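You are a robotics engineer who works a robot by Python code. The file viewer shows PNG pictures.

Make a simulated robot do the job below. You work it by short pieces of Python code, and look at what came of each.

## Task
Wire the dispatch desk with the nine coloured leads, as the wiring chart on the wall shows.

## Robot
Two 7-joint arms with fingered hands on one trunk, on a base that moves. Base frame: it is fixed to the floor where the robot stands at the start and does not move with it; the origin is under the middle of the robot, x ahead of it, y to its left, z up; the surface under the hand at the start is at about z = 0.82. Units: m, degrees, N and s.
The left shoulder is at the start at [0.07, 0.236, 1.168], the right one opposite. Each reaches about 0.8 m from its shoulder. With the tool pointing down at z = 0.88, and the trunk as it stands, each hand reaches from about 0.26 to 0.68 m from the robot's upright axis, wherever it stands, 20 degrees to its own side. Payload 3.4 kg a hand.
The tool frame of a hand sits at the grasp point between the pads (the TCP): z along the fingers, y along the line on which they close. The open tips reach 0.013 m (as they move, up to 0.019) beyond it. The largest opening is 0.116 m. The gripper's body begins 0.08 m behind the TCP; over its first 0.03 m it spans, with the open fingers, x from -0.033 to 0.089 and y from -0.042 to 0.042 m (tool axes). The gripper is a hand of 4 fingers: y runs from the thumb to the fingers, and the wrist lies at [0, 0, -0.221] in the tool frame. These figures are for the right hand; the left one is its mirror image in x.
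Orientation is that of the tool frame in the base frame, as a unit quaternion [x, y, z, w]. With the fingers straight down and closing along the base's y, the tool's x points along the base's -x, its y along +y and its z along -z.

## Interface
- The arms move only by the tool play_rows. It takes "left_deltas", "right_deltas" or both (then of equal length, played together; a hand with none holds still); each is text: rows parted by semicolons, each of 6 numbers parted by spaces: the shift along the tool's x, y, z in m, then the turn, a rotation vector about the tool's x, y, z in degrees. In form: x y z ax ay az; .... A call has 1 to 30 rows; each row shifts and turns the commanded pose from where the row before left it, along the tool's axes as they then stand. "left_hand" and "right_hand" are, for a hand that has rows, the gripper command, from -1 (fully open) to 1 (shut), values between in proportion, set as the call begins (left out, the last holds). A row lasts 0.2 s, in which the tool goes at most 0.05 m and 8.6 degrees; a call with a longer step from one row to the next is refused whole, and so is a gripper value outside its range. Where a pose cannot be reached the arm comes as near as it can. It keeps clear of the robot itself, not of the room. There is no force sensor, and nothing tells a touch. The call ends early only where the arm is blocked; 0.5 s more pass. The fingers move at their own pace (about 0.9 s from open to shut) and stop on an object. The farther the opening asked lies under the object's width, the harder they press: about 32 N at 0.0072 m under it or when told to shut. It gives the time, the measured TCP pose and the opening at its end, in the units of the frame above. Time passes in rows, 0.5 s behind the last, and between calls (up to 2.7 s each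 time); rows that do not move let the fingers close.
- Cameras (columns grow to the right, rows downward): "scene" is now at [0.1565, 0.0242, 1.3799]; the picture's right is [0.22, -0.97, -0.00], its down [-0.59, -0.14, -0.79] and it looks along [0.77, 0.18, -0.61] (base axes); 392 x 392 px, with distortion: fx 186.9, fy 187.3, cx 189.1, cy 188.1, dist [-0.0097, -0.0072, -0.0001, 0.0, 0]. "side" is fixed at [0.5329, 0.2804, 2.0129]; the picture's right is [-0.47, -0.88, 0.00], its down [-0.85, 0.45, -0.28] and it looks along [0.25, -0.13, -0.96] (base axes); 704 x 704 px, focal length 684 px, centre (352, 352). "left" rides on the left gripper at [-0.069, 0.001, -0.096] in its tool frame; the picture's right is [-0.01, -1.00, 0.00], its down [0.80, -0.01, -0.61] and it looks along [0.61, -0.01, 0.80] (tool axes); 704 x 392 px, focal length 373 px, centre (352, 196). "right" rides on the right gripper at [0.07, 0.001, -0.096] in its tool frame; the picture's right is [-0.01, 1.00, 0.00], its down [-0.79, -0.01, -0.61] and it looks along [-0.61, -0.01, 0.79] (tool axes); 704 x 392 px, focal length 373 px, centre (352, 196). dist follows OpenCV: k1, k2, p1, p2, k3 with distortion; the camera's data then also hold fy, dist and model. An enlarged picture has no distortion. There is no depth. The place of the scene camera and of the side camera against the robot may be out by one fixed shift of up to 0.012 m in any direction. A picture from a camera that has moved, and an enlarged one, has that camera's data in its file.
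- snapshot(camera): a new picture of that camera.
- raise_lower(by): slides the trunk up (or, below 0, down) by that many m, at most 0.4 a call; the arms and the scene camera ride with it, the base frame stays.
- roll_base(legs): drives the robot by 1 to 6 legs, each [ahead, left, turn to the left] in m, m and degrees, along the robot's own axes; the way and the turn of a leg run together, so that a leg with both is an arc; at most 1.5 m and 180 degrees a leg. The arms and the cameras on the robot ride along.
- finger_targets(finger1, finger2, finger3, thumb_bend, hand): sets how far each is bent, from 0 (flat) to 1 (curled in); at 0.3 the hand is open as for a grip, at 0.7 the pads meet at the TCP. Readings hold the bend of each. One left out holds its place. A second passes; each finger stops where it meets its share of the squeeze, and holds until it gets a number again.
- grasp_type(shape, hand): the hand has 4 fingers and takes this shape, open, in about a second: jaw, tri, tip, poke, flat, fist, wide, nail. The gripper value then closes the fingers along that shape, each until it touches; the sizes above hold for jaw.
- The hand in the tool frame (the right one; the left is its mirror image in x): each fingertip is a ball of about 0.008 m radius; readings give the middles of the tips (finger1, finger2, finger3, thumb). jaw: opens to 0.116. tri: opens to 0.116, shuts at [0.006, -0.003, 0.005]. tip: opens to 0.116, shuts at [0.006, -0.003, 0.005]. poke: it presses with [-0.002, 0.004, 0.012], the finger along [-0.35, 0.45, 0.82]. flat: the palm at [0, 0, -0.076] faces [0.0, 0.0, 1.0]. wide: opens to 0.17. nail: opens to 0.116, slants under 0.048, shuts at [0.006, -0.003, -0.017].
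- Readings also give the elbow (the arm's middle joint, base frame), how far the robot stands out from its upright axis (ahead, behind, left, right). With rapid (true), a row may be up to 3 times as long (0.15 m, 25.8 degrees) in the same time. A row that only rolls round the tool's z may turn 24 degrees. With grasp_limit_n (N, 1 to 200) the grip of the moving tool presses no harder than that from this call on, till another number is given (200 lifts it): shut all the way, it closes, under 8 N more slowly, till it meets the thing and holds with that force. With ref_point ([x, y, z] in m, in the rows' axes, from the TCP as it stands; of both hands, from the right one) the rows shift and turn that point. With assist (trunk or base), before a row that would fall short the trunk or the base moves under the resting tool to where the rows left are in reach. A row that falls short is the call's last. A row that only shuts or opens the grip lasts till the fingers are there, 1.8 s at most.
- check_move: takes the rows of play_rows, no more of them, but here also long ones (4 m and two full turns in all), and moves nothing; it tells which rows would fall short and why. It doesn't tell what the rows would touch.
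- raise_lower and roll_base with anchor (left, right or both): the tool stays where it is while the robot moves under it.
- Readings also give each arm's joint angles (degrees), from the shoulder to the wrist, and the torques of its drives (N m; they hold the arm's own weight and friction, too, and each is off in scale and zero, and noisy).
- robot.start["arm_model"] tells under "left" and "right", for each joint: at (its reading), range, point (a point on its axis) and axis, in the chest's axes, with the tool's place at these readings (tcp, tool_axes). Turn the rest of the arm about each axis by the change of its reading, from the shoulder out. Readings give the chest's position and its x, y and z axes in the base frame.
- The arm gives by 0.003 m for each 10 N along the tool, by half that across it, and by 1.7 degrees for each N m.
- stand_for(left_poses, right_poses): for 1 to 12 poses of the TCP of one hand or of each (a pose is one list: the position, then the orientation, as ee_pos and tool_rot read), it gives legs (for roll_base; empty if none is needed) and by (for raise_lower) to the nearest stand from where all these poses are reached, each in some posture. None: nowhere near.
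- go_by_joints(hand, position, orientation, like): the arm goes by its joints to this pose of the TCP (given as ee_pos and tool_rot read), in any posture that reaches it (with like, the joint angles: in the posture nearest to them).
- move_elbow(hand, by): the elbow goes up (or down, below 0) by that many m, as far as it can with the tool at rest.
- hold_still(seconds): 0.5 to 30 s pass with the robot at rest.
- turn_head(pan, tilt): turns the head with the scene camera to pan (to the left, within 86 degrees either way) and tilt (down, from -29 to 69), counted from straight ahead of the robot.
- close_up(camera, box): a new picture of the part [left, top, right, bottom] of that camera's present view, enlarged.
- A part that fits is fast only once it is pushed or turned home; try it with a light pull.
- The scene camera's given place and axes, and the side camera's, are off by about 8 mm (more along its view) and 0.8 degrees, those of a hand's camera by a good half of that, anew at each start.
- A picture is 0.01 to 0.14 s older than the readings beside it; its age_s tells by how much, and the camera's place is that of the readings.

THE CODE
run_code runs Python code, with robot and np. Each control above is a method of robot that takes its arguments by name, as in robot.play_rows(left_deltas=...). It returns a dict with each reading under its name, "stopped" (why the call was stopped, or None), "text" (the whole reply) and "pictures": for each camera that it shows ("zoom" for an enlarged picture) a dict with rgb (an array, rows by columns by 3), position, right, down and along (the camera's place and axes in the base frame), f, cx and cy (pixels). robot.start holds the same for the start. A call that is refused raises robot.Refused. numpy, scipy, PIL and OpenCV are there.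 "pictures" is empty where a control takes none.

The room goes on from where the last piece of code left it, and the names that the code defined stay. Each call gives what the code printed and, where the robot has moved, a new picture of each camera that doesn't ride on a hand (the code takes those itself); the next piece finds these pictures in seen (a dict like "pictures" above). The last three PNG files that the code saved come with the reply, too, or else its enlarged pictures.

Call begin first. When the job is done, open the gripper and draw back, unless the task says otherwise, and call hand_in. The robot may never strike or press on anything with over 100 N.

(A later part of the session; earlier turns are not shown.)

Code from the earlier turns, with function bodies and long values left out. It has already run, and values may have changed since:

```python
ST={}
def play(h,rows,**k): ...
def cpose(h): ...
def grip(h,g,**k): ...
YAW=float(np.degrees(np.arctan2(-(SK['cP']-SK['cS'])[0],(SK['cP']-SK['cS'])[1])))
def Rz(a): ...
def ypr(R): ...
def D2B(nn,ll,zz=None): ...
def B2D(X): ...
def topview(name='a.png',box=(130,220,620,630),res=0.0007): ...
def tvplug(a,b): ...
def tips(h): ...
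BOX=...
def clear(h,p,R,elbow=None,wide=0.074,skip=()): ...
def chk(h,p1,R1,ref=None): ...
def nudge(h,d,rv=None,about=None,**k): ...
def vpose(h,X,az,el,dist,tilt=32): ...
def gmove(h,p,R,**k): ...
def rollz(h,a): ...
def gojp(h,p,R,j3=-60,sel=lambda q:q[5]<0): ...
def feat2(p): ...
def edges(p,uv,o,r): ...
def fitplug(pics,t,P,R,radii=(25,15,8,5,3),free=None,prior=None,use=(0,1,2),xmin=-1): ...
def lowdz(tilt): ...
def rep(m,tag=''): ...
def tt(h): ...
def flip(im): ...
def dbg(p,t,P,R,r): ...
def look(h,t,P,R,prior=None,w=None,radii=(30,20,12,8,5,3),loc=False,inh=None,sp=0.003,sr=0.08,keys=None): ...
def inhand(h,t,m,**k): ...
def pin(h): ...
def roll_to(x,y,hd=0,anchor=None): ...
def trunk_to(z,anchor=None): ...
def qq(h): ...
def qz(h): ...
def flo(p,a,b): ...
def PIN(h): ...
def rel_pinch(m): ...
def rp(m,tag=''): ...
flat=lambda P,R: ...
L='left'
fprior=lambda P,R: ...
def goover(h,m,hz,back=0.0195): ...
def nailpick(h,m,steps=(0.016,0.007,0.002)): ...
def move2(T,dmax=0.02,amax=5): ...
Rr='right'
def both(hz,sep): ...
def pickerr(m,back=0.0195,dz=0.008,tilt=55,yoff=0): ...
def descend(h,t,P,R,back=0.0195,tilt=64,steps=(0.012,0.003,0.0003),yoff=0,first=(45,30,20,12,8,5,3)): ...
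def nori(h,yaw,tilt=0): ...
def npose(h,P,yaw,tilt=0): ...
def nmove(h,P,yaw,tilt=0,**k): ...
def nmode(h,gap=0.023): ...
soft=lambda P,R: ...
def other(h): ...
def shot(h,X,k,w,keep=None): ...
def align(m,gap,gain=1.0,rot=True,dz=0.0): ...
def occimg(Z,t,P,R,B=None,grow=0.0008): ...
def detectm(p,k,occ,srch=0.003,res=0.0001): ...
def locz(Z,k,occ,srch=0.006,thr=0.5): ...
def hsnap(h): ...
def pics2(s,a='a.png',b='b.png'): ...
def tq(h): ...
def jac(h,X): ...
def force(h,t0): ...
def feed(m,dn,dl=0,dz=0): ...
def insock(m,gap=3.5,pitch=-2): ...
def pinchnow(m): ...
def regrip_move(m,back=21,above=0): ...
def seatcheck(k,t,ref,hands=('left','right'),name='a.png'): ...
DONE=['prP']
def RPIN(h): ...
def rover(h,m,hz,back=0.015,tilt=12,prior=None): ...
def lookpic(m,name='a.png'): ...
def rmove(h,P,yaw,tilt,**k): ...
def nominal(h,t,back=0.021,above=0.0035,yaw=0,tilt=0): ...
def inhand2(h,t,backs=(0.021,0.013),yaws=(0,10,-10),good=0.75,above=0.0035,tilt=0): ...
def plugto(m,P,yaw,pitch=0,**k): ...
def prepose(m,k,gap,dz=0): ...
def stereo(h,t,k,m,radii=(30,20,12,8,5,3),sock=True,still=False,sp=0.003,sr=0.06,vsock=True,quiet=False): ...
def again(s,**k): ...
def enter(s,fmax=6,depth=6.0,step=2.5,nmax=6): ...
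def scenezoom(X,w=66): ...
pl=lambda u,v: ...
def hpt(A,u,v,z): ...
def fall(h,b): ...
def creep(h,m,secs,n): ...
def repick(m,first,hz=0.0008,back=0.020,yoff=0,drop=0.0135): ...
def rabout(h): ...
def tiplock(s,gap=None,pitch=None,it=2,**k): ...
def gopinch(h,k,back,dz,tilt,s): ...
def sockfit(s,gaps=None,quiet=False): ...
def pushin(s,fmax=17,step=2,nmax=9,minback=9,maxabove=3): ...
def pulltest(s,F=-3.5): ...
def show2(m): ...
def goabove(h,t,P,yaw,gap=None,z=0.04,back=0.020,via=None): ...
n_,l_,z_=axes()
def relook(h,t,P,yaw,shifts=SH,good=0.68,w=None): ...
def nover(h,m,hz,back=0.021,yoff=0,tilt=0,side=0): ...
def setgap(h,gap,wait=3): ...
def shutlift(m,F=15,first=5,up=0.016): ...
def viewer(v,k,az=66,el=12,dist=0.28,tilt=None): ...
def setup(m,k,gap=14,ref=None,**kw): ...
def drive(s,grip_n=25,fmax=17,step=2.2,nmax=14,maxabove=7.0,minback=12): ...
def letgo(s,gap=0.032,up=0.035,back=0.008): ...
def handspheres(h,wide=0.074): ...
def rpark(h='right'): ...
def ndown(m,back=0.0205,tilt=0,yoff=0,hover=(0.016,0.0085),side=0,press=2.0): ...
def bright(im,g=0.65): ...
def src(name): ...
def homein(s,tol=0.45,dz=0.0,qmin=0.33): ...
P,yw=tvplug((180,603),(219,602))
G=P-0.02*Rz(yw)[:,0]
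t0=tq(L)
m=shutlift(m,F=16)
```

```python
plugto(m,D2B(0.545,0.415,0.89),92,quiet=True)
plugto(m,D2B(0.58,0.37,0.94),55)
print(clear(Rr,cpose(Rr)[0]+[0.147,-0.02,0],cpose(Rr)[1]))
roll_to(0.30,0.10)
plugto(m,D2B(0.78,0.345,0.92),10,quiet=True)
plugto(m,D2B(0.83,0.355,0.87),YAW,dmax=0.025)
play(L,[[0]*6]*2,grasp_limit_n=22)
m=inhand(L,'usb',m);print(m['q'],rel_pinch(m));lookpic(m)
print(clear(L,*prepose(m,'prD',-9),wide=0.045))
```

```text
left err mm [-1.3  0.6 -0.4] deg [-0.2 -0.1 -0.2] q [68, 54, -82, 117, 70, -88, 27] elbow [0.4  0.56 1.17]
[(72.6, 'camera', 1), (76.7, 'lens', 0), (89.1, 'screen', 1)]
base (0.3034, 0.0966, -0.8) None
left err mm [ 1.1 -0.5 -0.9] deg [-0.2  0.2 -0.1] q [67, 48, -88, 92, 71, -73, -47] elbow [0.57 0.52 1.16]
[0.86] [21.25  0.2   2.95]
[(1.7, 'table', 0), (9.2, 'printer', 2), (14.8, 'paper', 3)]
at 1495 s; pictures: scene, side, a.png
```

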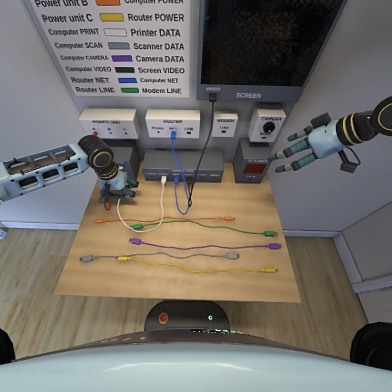

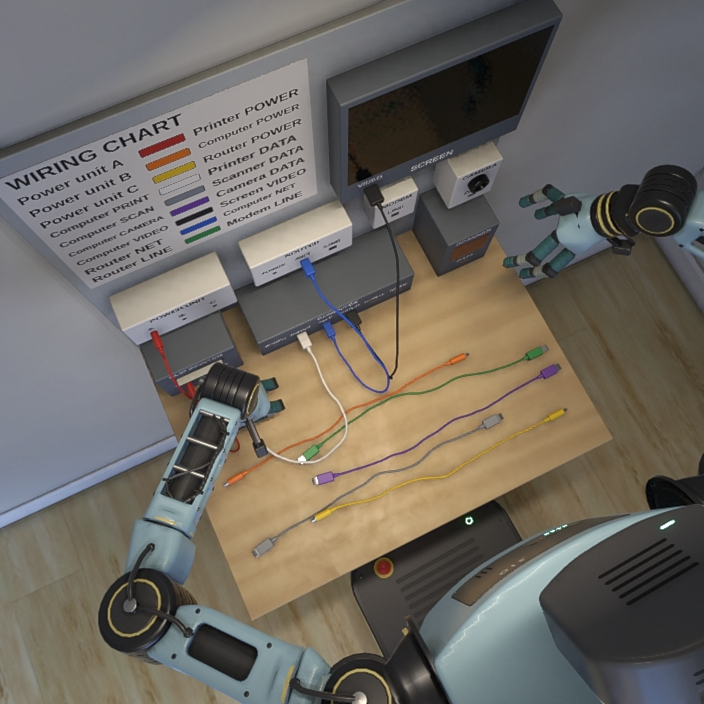

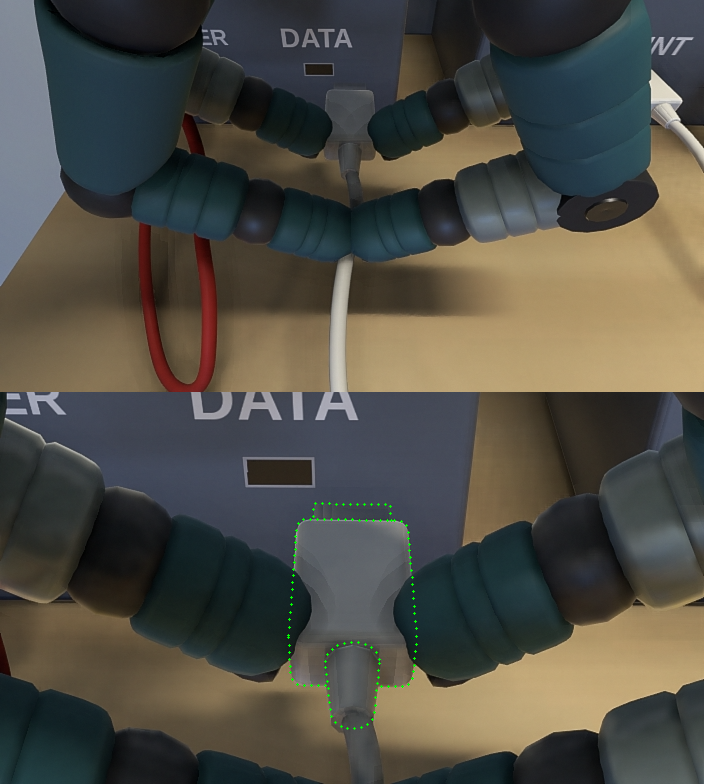

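```python
s=setup(m,'prD',gap=14,ref='cP',az=73,el=10,dist=0.45,tilt=34)
pics2(s)
```

```text
viewer [0.781 0.047 0.892] [(37.7, 'computer', 0), (48.9, 'table', 2)]
left [ 0.9 -0.4 -1.6] [-0.3 -0.  -0.2] [66, 45, -87, 83, 72, -70, -52]
right [-0.6  1.1 -1.7] [-0.1  0.1  0. ] [48, 47, -67, 102, 76, -56, -118]
q [0.8, 0.86] sock 0.71 0.67 False tip [-13.   -0.    0.7] ypr [ 0.  -1.9  0.3] pinch [22.3  0.2  4.2]
at 1504 s; pictures: scene, side, a.png, b.png
```

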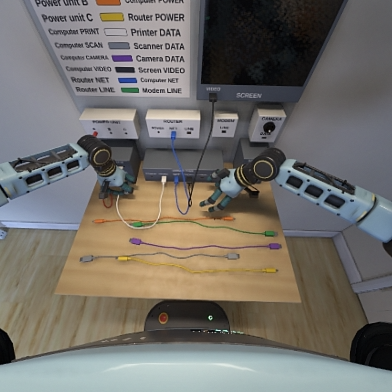

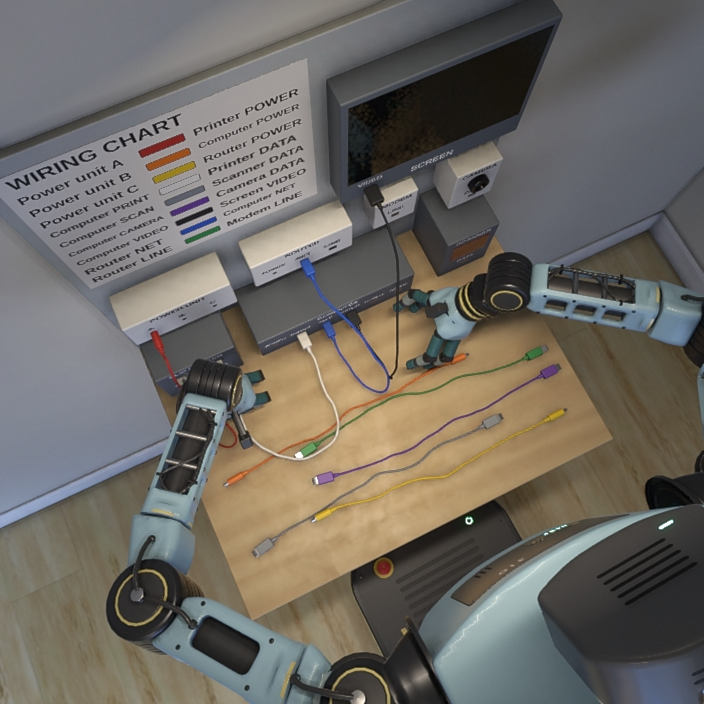

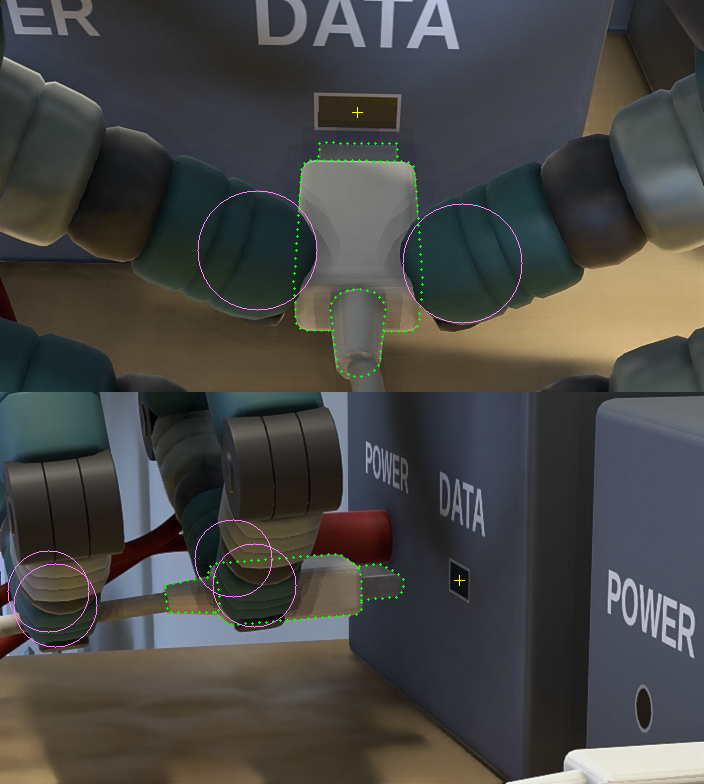

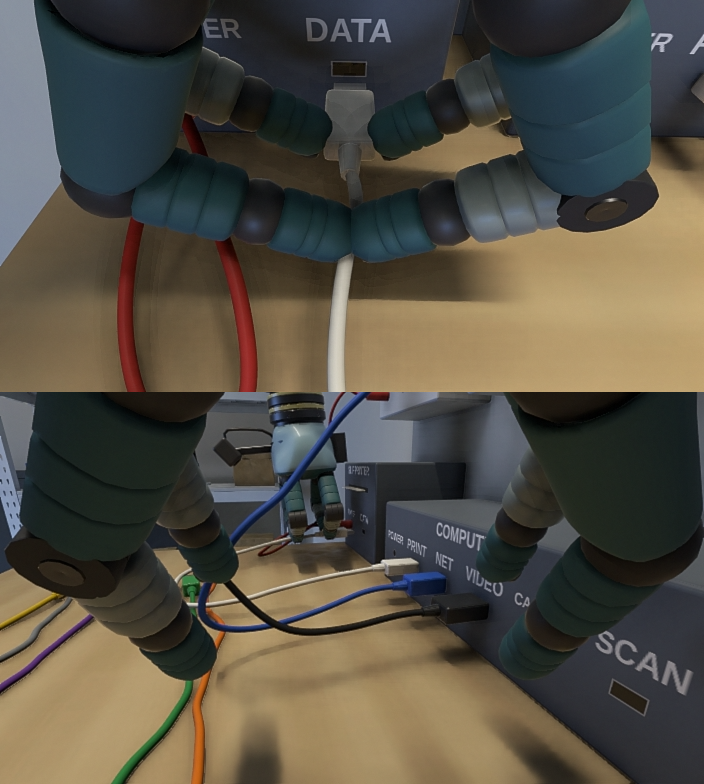

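```python
try:
    s=homein(s)
    s=drive(s,grip_n=None,fmax=14)
finally: pics2(s)
```

```text
q [0.79, 0.76] sock 0.83 0.68 False tip [-7.5 -0.4  0. ] ypr [0.2 0.4 0.1] pinch [21.4  0.2  3.4]
q [0.68, 0.85] sock 0.75 0.64 False tip [-3.7 -0.2 -0.2] ypr [ 0.2 -0.4  0.1] pinch [23.4  0.1  5.2]
  fed 2.2 moved [1.9 0.3 1.5] F [-0.3 -0.6  0.3]
q [0.77, 0.84] sock 0.65 False False tip [-1.5  0.  -0.1] ypr [ 0.2 -0.3 -0.1] pinch [22.9  0.2  4.8]
  fed 2.2 moved [ 1.4  0.1 -1.3] F [ 0.6 -0.1  0.5]
q [0.76, 0.83] sock 0.57 False False tip [ 0.7  0.4 -0.2] ypr [ 0.1  0.5 -0. ] pinch [22.4  0.2  4.4]
  fed 2.2 moved [ 1.9  0.1 -0.1] F [ 2.6 -0.6 -0.8]
q [0.81, 0.85] depth 1.3 ypr [-0.  -0.3 -0.4] pinch [21.7  0.3  3.8] adc [ 0.  -0.2 -0.9]
  fed 2.2 moved [ 0.9 -0.1  0.1] F [ 4.9 -0.6  0.1]
q [0.78, 0.86] depth 1.6 ypr [ 0.1  0.5 -0.5] pinch [21.2  0.3  3.6] adc [-0.3  1.2  1. ]
  fed 2.2 moved [ 1.8 -1.   0.3] F [ 7.3 -0.2  0.6]
q [0.79, 0.89] depth 3.0 ypr [-0.   0.8 -0.4] pinch [21.2  0.3  3.6] adc [-0.3  1.2  0.9]
  fed 2.2 moved [ 0.8  1.3 -0.5] F [10.8 -0.3 -0.5]
q [0.78, 0.86] depth 4.3 ypr [-0.2 -0.  -0.4] pinch [21.   0.2  3.6] adc [-0.5 -0.3  0.2]
  fed 2.2 moved [ 4.  -0.1  0.4] F [ 7.7 -0.9 -0. ]
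q [0.78, 0.86] depth 8.5 ypr [ 0.5  0.4 -0.3] pinch [21.4  0.3  3.8] adc [ 1.5 -0.   1.3]
  fed 2.2 moved [ 0.5  0.3 -0.2] F [10.3 -0.5 -1.1]
q [0.79, 0.86] depth 8.8 ypr [ 0.   0.6 -0.3] pinch [21.   0.4  4. ] adc [ 1.8 -0.1  1.1]
  fed 2.2 moved [ 0.3 -0.9  0.6] F [12.  -0.6  0.6]
q [0.75, 0.83] depth 8.8 ypr [-0.   0.9 -0.3] pinch [20.8  0.4  4. ] adc [0.6 1.  0.3]
  fed 2.2 moved [ 0.5 -0.   0.1] F [18.7 -0.2  1. ]
q [0.78, 0.85] depth 8.9 ypr [-0.1  1.2 -0.1] pinch [20.4  0.4  4.1] adc [ 0.6  1.1 -0. ]
at 1527 s; pictures: scene, side, a.png, b.png
```

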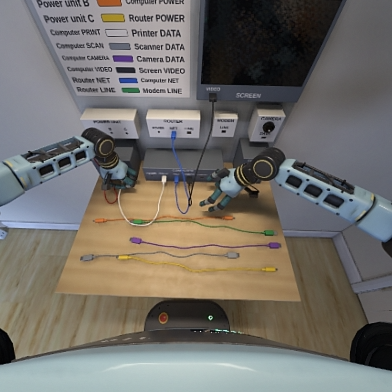

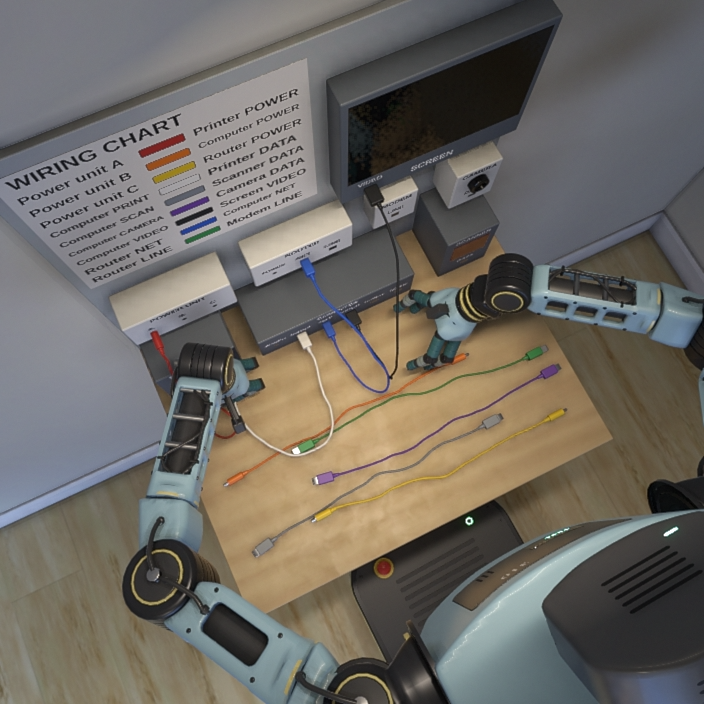

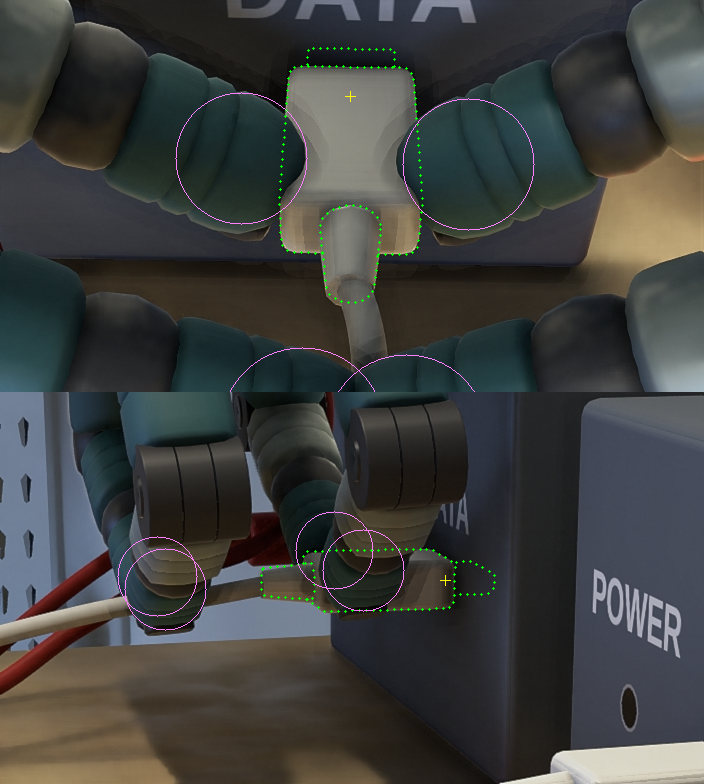

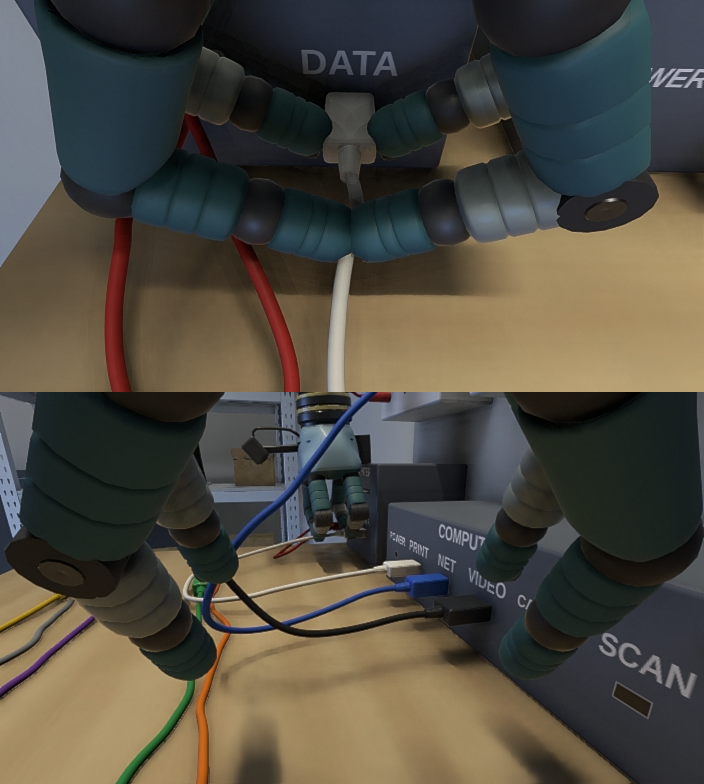

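```python
s=pulltest(s,F=-3)
if s['tip'][0]>8.2:
    s=letgo(s,gap=0.028,up=0.03,back=0.012)
    pics2(s)
else: pics2(s)
```

```text
fed -3.5 moved [-0.2  0.1  0.1] F [13.8  0.5  1. ]
  fed -3.5 moved [-0.6 -0.  -0. ] F [ 5.7 -0.1  0.3]
  fed -2 moved [-0.8  0.6 -1.1] F [ 1.4 -0.4  0.3]
  fed -2 moved [-0.4 -0.  -0.3] F [-3.6 -0.6 -1. ]
q [0.79, 0.85] depth 9.5 ypr [ 0.   0.7 -0.3] pinch [21.9  0.4  4.2] adc [1.7 0.4 0.8]
  fed 1.5 moved [-0.1 -0.   0. ] F [-4.4 -0.3  0.4]
q [0.87, 0.94] depth 7.1 ypr [-0.2  1.3 -0.5] pinch [34.5  1.2 31.3] adc [-1.1  1.8  0.4]
at 1533 s; pictures: scene, side, a.png, b.png
```

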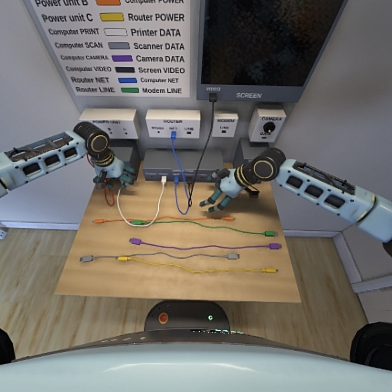

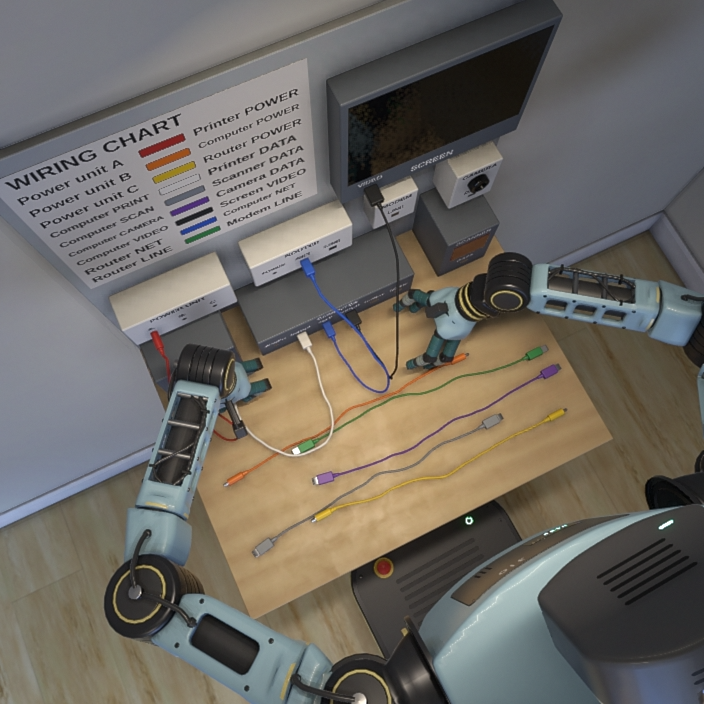

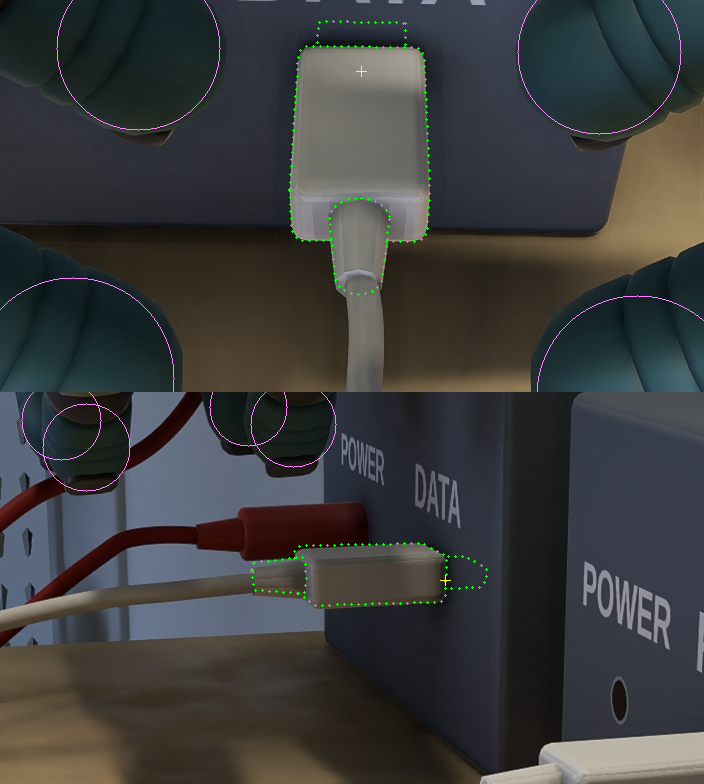

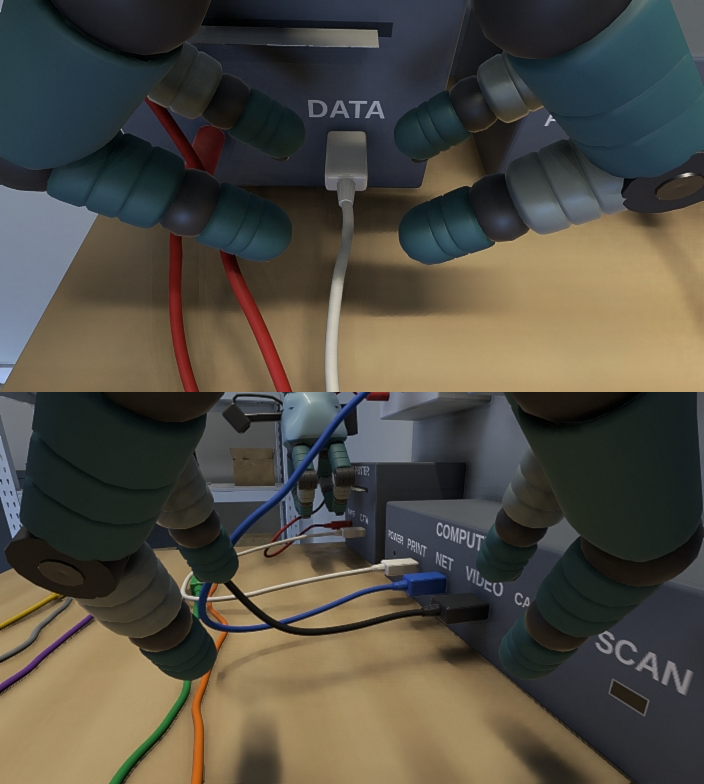

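```python
DONE.append('prD')
nmove(L,D2B(0.82,0.32,0.91),YAW,quiet=True,dmax=0.02)
nmove(L,D2B(0.72,0.30,1.04),YAW+10,quiet=True)
p,R=cpose(Rr);gmove(Rr,p-0.08*l_+[0,0,0.06],R,quiet=True);gmove(Rr,*rpark(),quiet=True)
nmove(L,D2B(0.70,0.50,1.08),YAW+30,quiet=True)
roll_to(0.18,0.08)
topview('a.png')
```

```text
base (0.1801, 0.0828, -0.9) None
at 1542 s; pictures: scene, side, a.png
```

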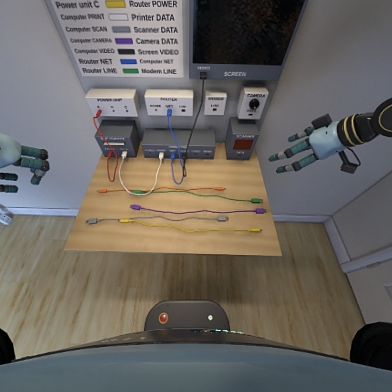

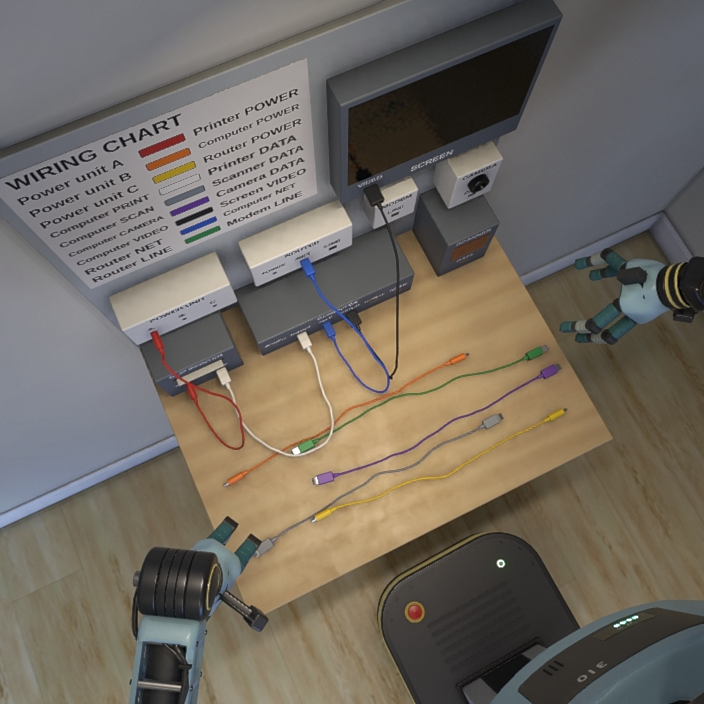

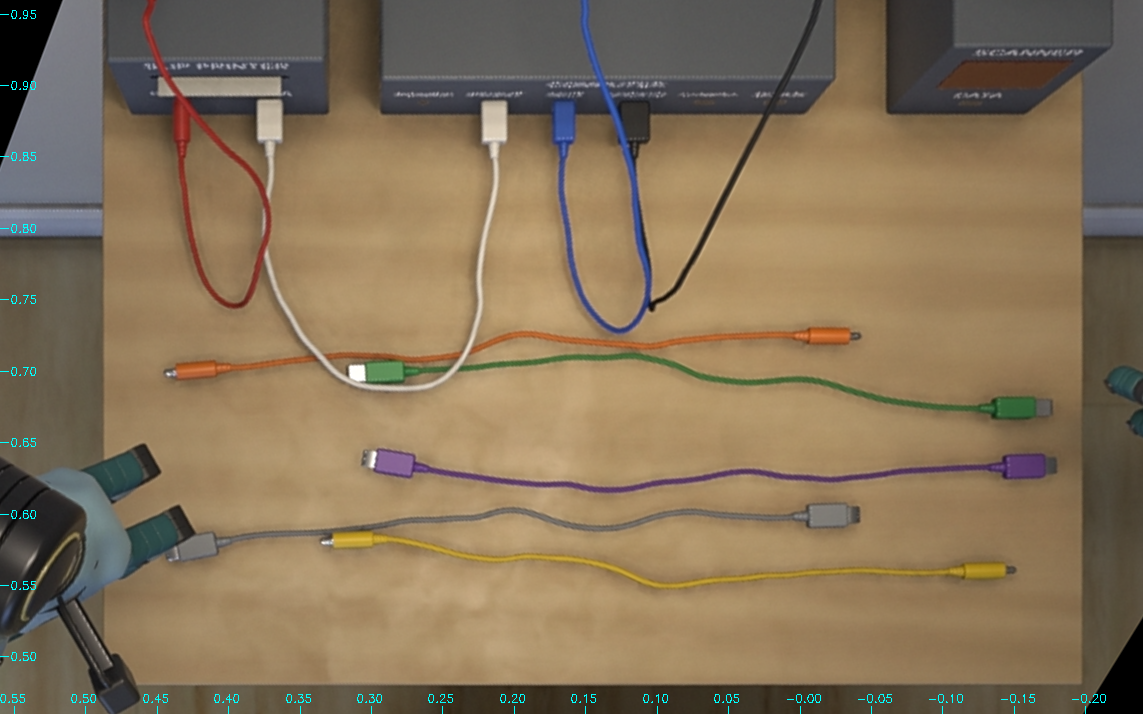

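```python
P,yw=tvplug((177,372),(217,368));print(B2D(P),yw)
roll_to(0.29,0.02)
G=P-0.02*Rz(yw)[:,0];G[2]=0.87
print(chk(L,*npose(L,G,yw))['text'][:300])
nmove(L,D2B(0.66,0.44,1.0),60,quiet=True)
m=goabove(L,'bar',P+[0,0,0],yw,0.021,via=0.95)
lookpic(m)
```

```text
[0.6991 0.4358 0.8239] 93.15321862701352
base (0.287, 0.0189, -0.9) None
every row is in reach
left fingertips at the last pose, as now bent (base frame): [[0.744, 0.347, 0.869], [0.743, 0.385, 0.869], [0.698, 0.382, 0.869], [0.7, 0.344, 0.869]]
tips [[-19.6, 18.3, -18.0], [18.7, 17.3, -18.5], [19.0, -17.8, -17.9], [-19.6, -18.2, -17.5]]
left err mm [-1.8  0.4  1.6] deg [0.  0.  0.2] q [60, 70, -85, 101, 75, -70, 37] elbow [0.47 0.5  1.18]
q [0.86] nl [0.6988 0.4369] yaw 92.5 pinch [22.2  2.6 38.6]
at 1552 s; pictures: scene, side, a.png
```

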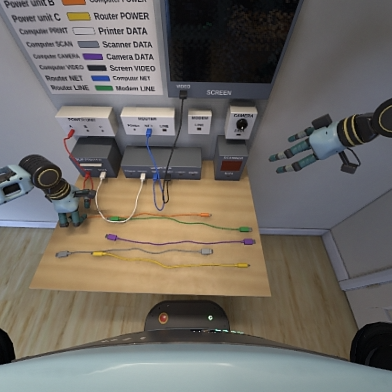

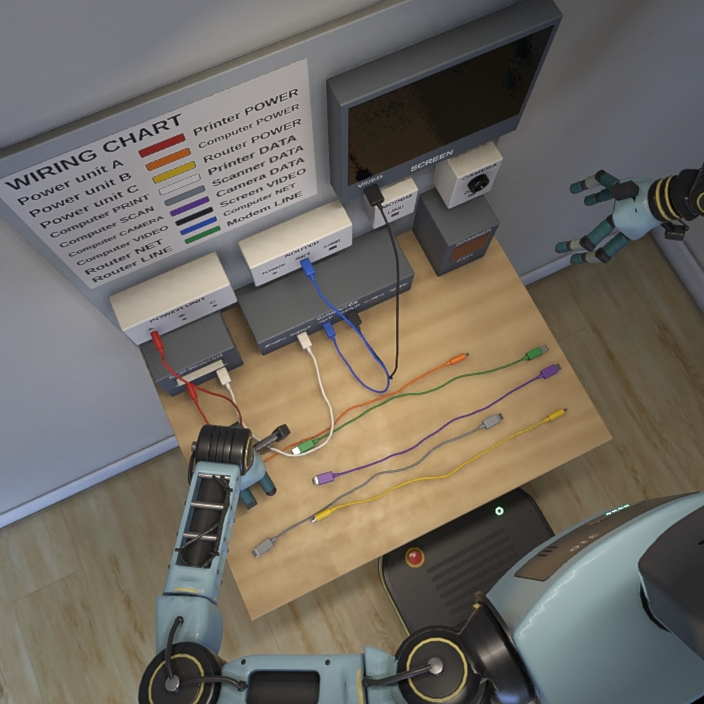

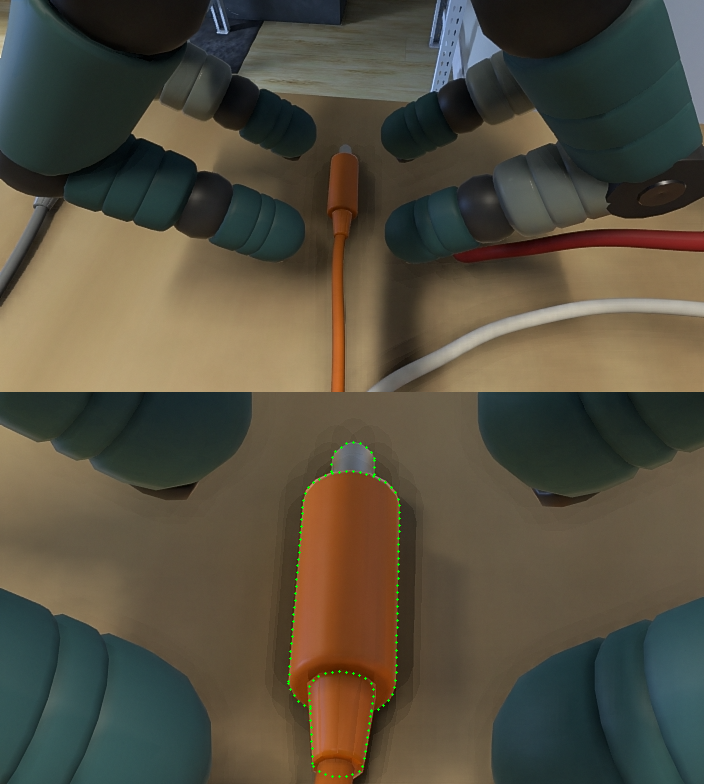

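```python
m=ndown(m,back=0.0205)
lookpic(m)
```

```text
q [0.91] nl [0.6994 0.4365] yaw 92.4 pinch [20.4 -0.3 15.5]
q [0.9] nl [0.6981 0.4367] yaw 92.5 pinch [20.4 -1.9  8.3]
q [0.9] nl [0.6992 0.4367] yaw 92.5 pinch [20.7  0.8  4.1]
   Fz -1.1
   Fz -2.3
q [0.9] nl [0.6992 0.4366] yaw 92.4 pinch [20.8  0.7  4. ]
at 1555 s; pictures: scene, side, a.png
```

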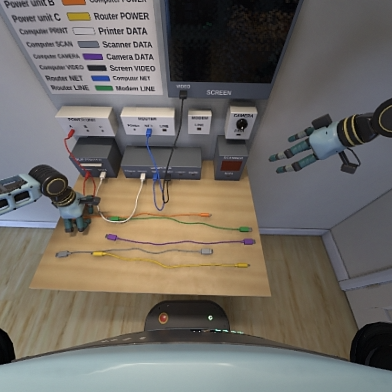

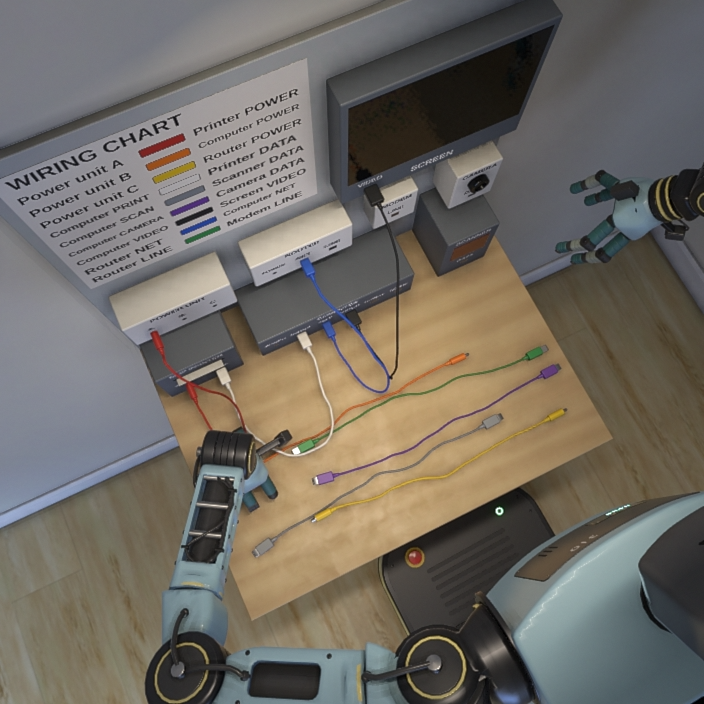

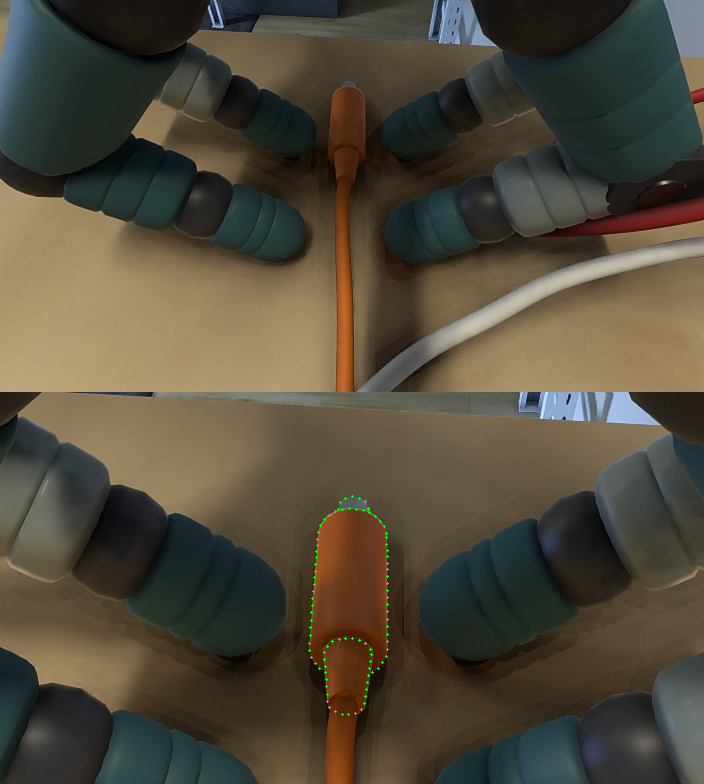

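```python
m=shutlift(m,F=2,first=2)
m2=creep(L,m,2,2)
lookpic(m2 if isinstance(m2,dict) else m,'a.png')
```

```text
[[-19.8, 9.9, -17.5], [19.4, 11.8, -17.2], [18.7, -12.0, -17.1], [-18.7, -7.7, -17.3]]
[[-19.3, 9.1, -17.3], [18.9, 9.6, -17.6], [18.9, -9.7, -17.9], [-18.8, -6.1, -16.1]]
in hand q [0.46] pinch [18.01 -1.34  9.69] yaw/pitch/roll in hand [ 0.86 -6.21  0.34]
1559.2 [0.45] rear uv [350.4 216.4] [20.14 -1.51 12.49] [ 9.6 -9.7]
1561.5 [0.6] rear uv [350.4 217.4] [21.61 -1.51 12.76] [ 9.6 -9.7]
at 1562 s; pictures: scene, side, a.png
```

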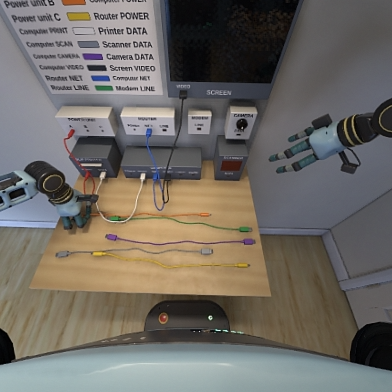

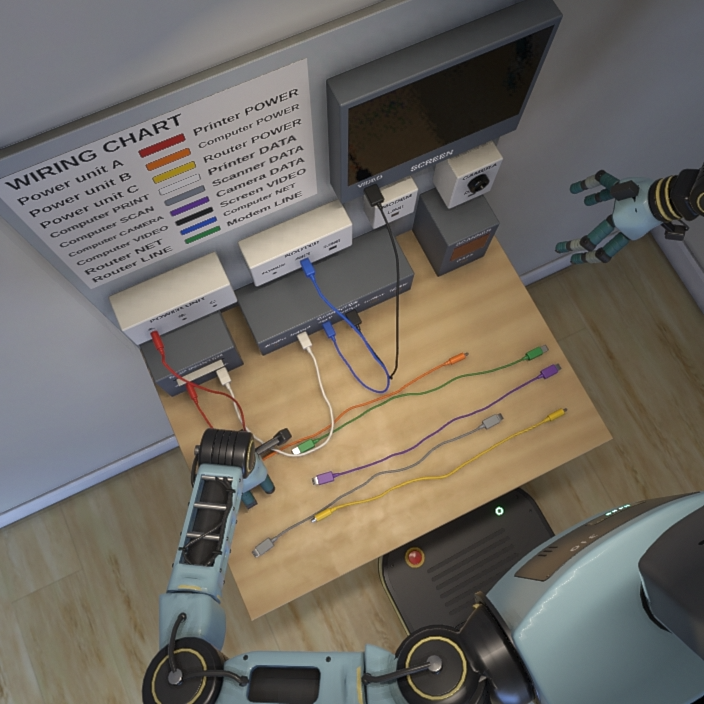

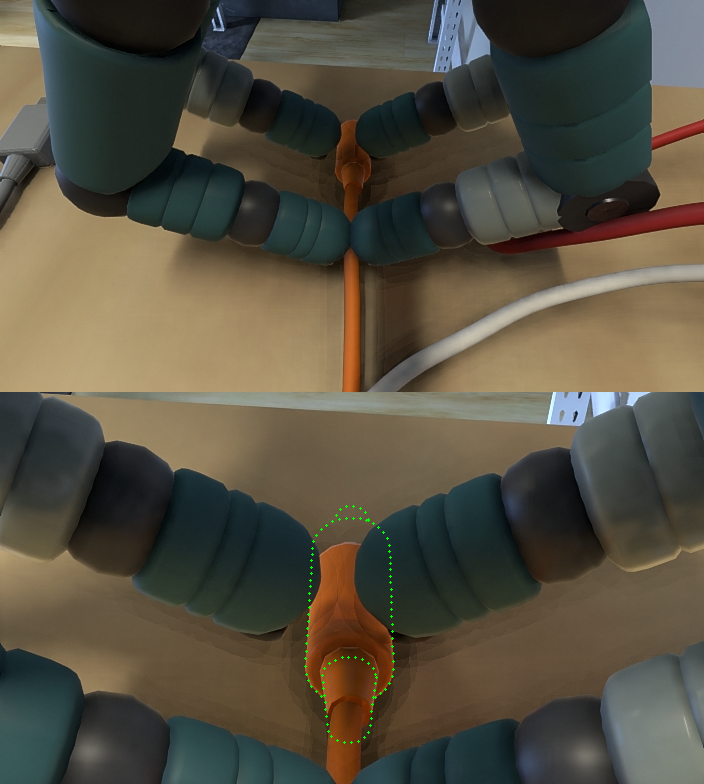

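```python
nudge(L,[0,0,-0.009],dmax=0.003)
setgap(L,0.021)
m=relook(L,'bar',D2B(0.699,0.4366,0.825),92.5);lookpic(m)
```

```text
q [0.92] nl [0.6967 0.436 ] yaw 94.6 pinch [21.2  2.3  9.4]
at 1565 s; pictures: scene, side, a.png
```

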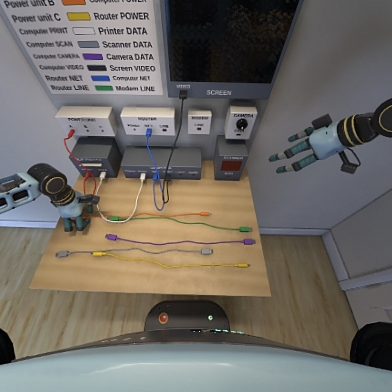

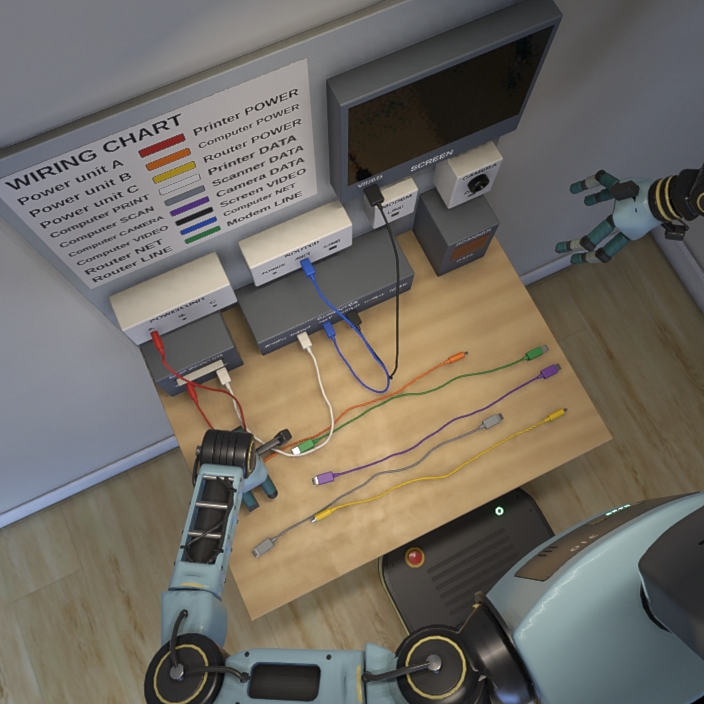

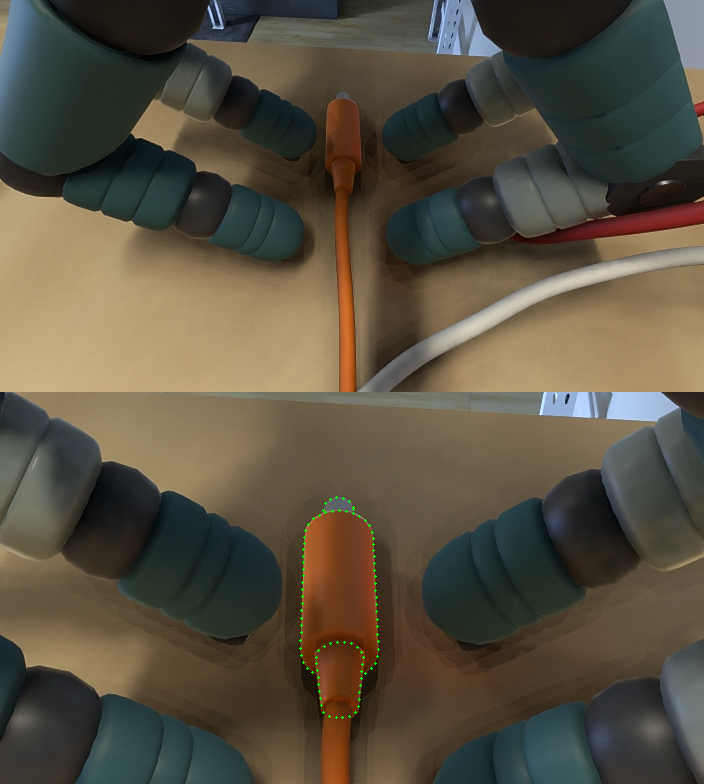

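```python
def bdown(m,back=0.0205,tilt=-0.7,hover=(0.0085,),want=2.9,fmax=6.5,**k):
    h=m['h']
    for hz in hover: m=nover(h,m,hz,back=back,tilt=tilt,**k)
    t0=tq(h)
    m=nover(h,m,0.0042,back=back,tilt=tilt,**k)
    for i in range(5):
        F=force(h,t0)[2];r=rel_pinch(m);print('   Fz',F)
        if F<-fmax or (r[2]<want and F<-1.5): break
        nudge(h,[0,0,-0.0012],dmax=0.003);m=relook(h,m['t'],m['P'],ypr(m['R'])[0])
    return m
m=bdown(m);print(tips(L)*1000);lookpic(m)
```

```text
q [0.91] nl [0.6981 0.4372] yaw 94.6 pinch [20.8 -0.   8.3]
q [0.91] nl [0.698  0.4364] yaw 94.6 pinch [19.7  1.   4.2]
   Fz -1.9
q [0.92] nl [0.698  0.4365] yaw 94.6 pinch [19.9  0.9  4.1]
   Fz -3.2
q [0.91] nl [0.6976 0.4363] yaw 94.6 pinch [20.   1.   3.9]
   Fz -6.4
q [0.92] nl [0.6977 0.4362] yaw 94.6 pinch [20.   0.8  4.3]
   Fz -7.9
[[-18.5  18.5 -16.5]
 [ 19.2  18.2 -18.5]
 [ 18.8 -17.8 -18.6]
 [-19.9 -18.9 -16.7]]
at 1567 s; pictures: scene, side, a.png
```

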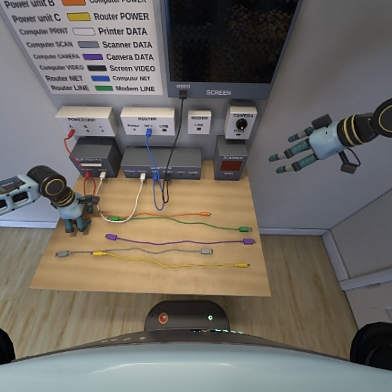

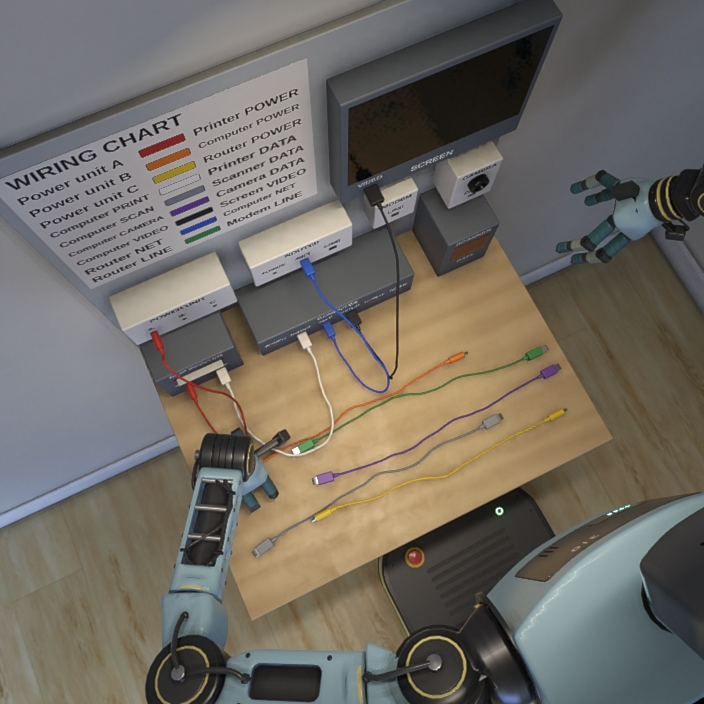

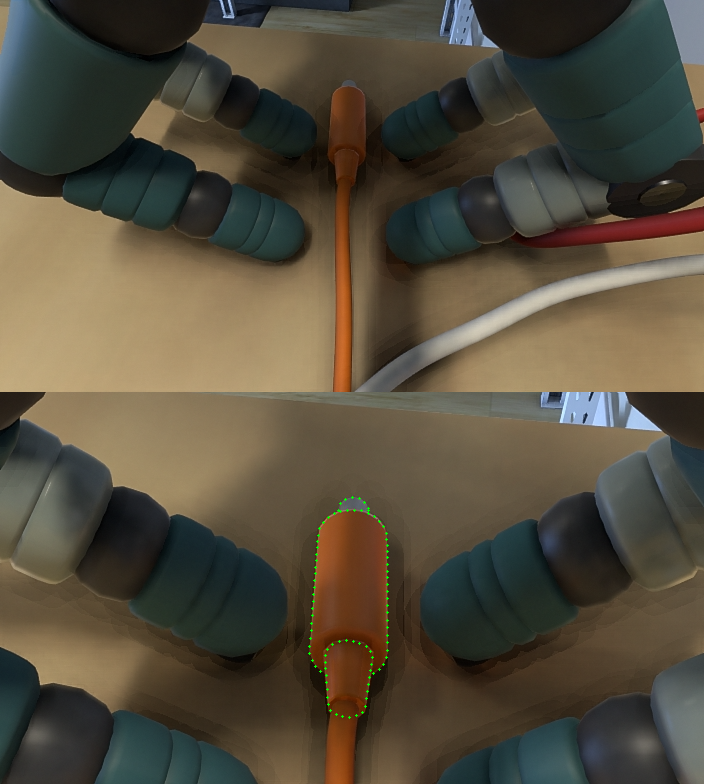

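```python
nudge(L,[0,0,0.001],dmax=0.003)
grip(L,1,grasp_limit_n=2);print((tips(L)*1000).round(1).tolist(),ST['clock'])
play(L,[[0]*6]);print((tips(L)*1000).round(1).tolist())
m=relook(L,'bar',m['P'],ypr(m['R'])[0]);lookpic(m)
```

```text
[[-18.6, 9.3, -18.0], [18.7, 12.4, -18.1], [19.1, -11.8, -18.1], [-18.9, -9.4, -17.9]] 1568.6
[[-18.9, 7.9, -17.1], [18.7, 12.4, -18.1], [19.1, -11.8, -18.1], [-19.4, -7.1, -17.0]]
q [0.88] nl [0.6988 0.4379] yaw 95.9 pinch [20.6  0.6  3.6]
at 1569 s; pictures: scene, side, a.png
```

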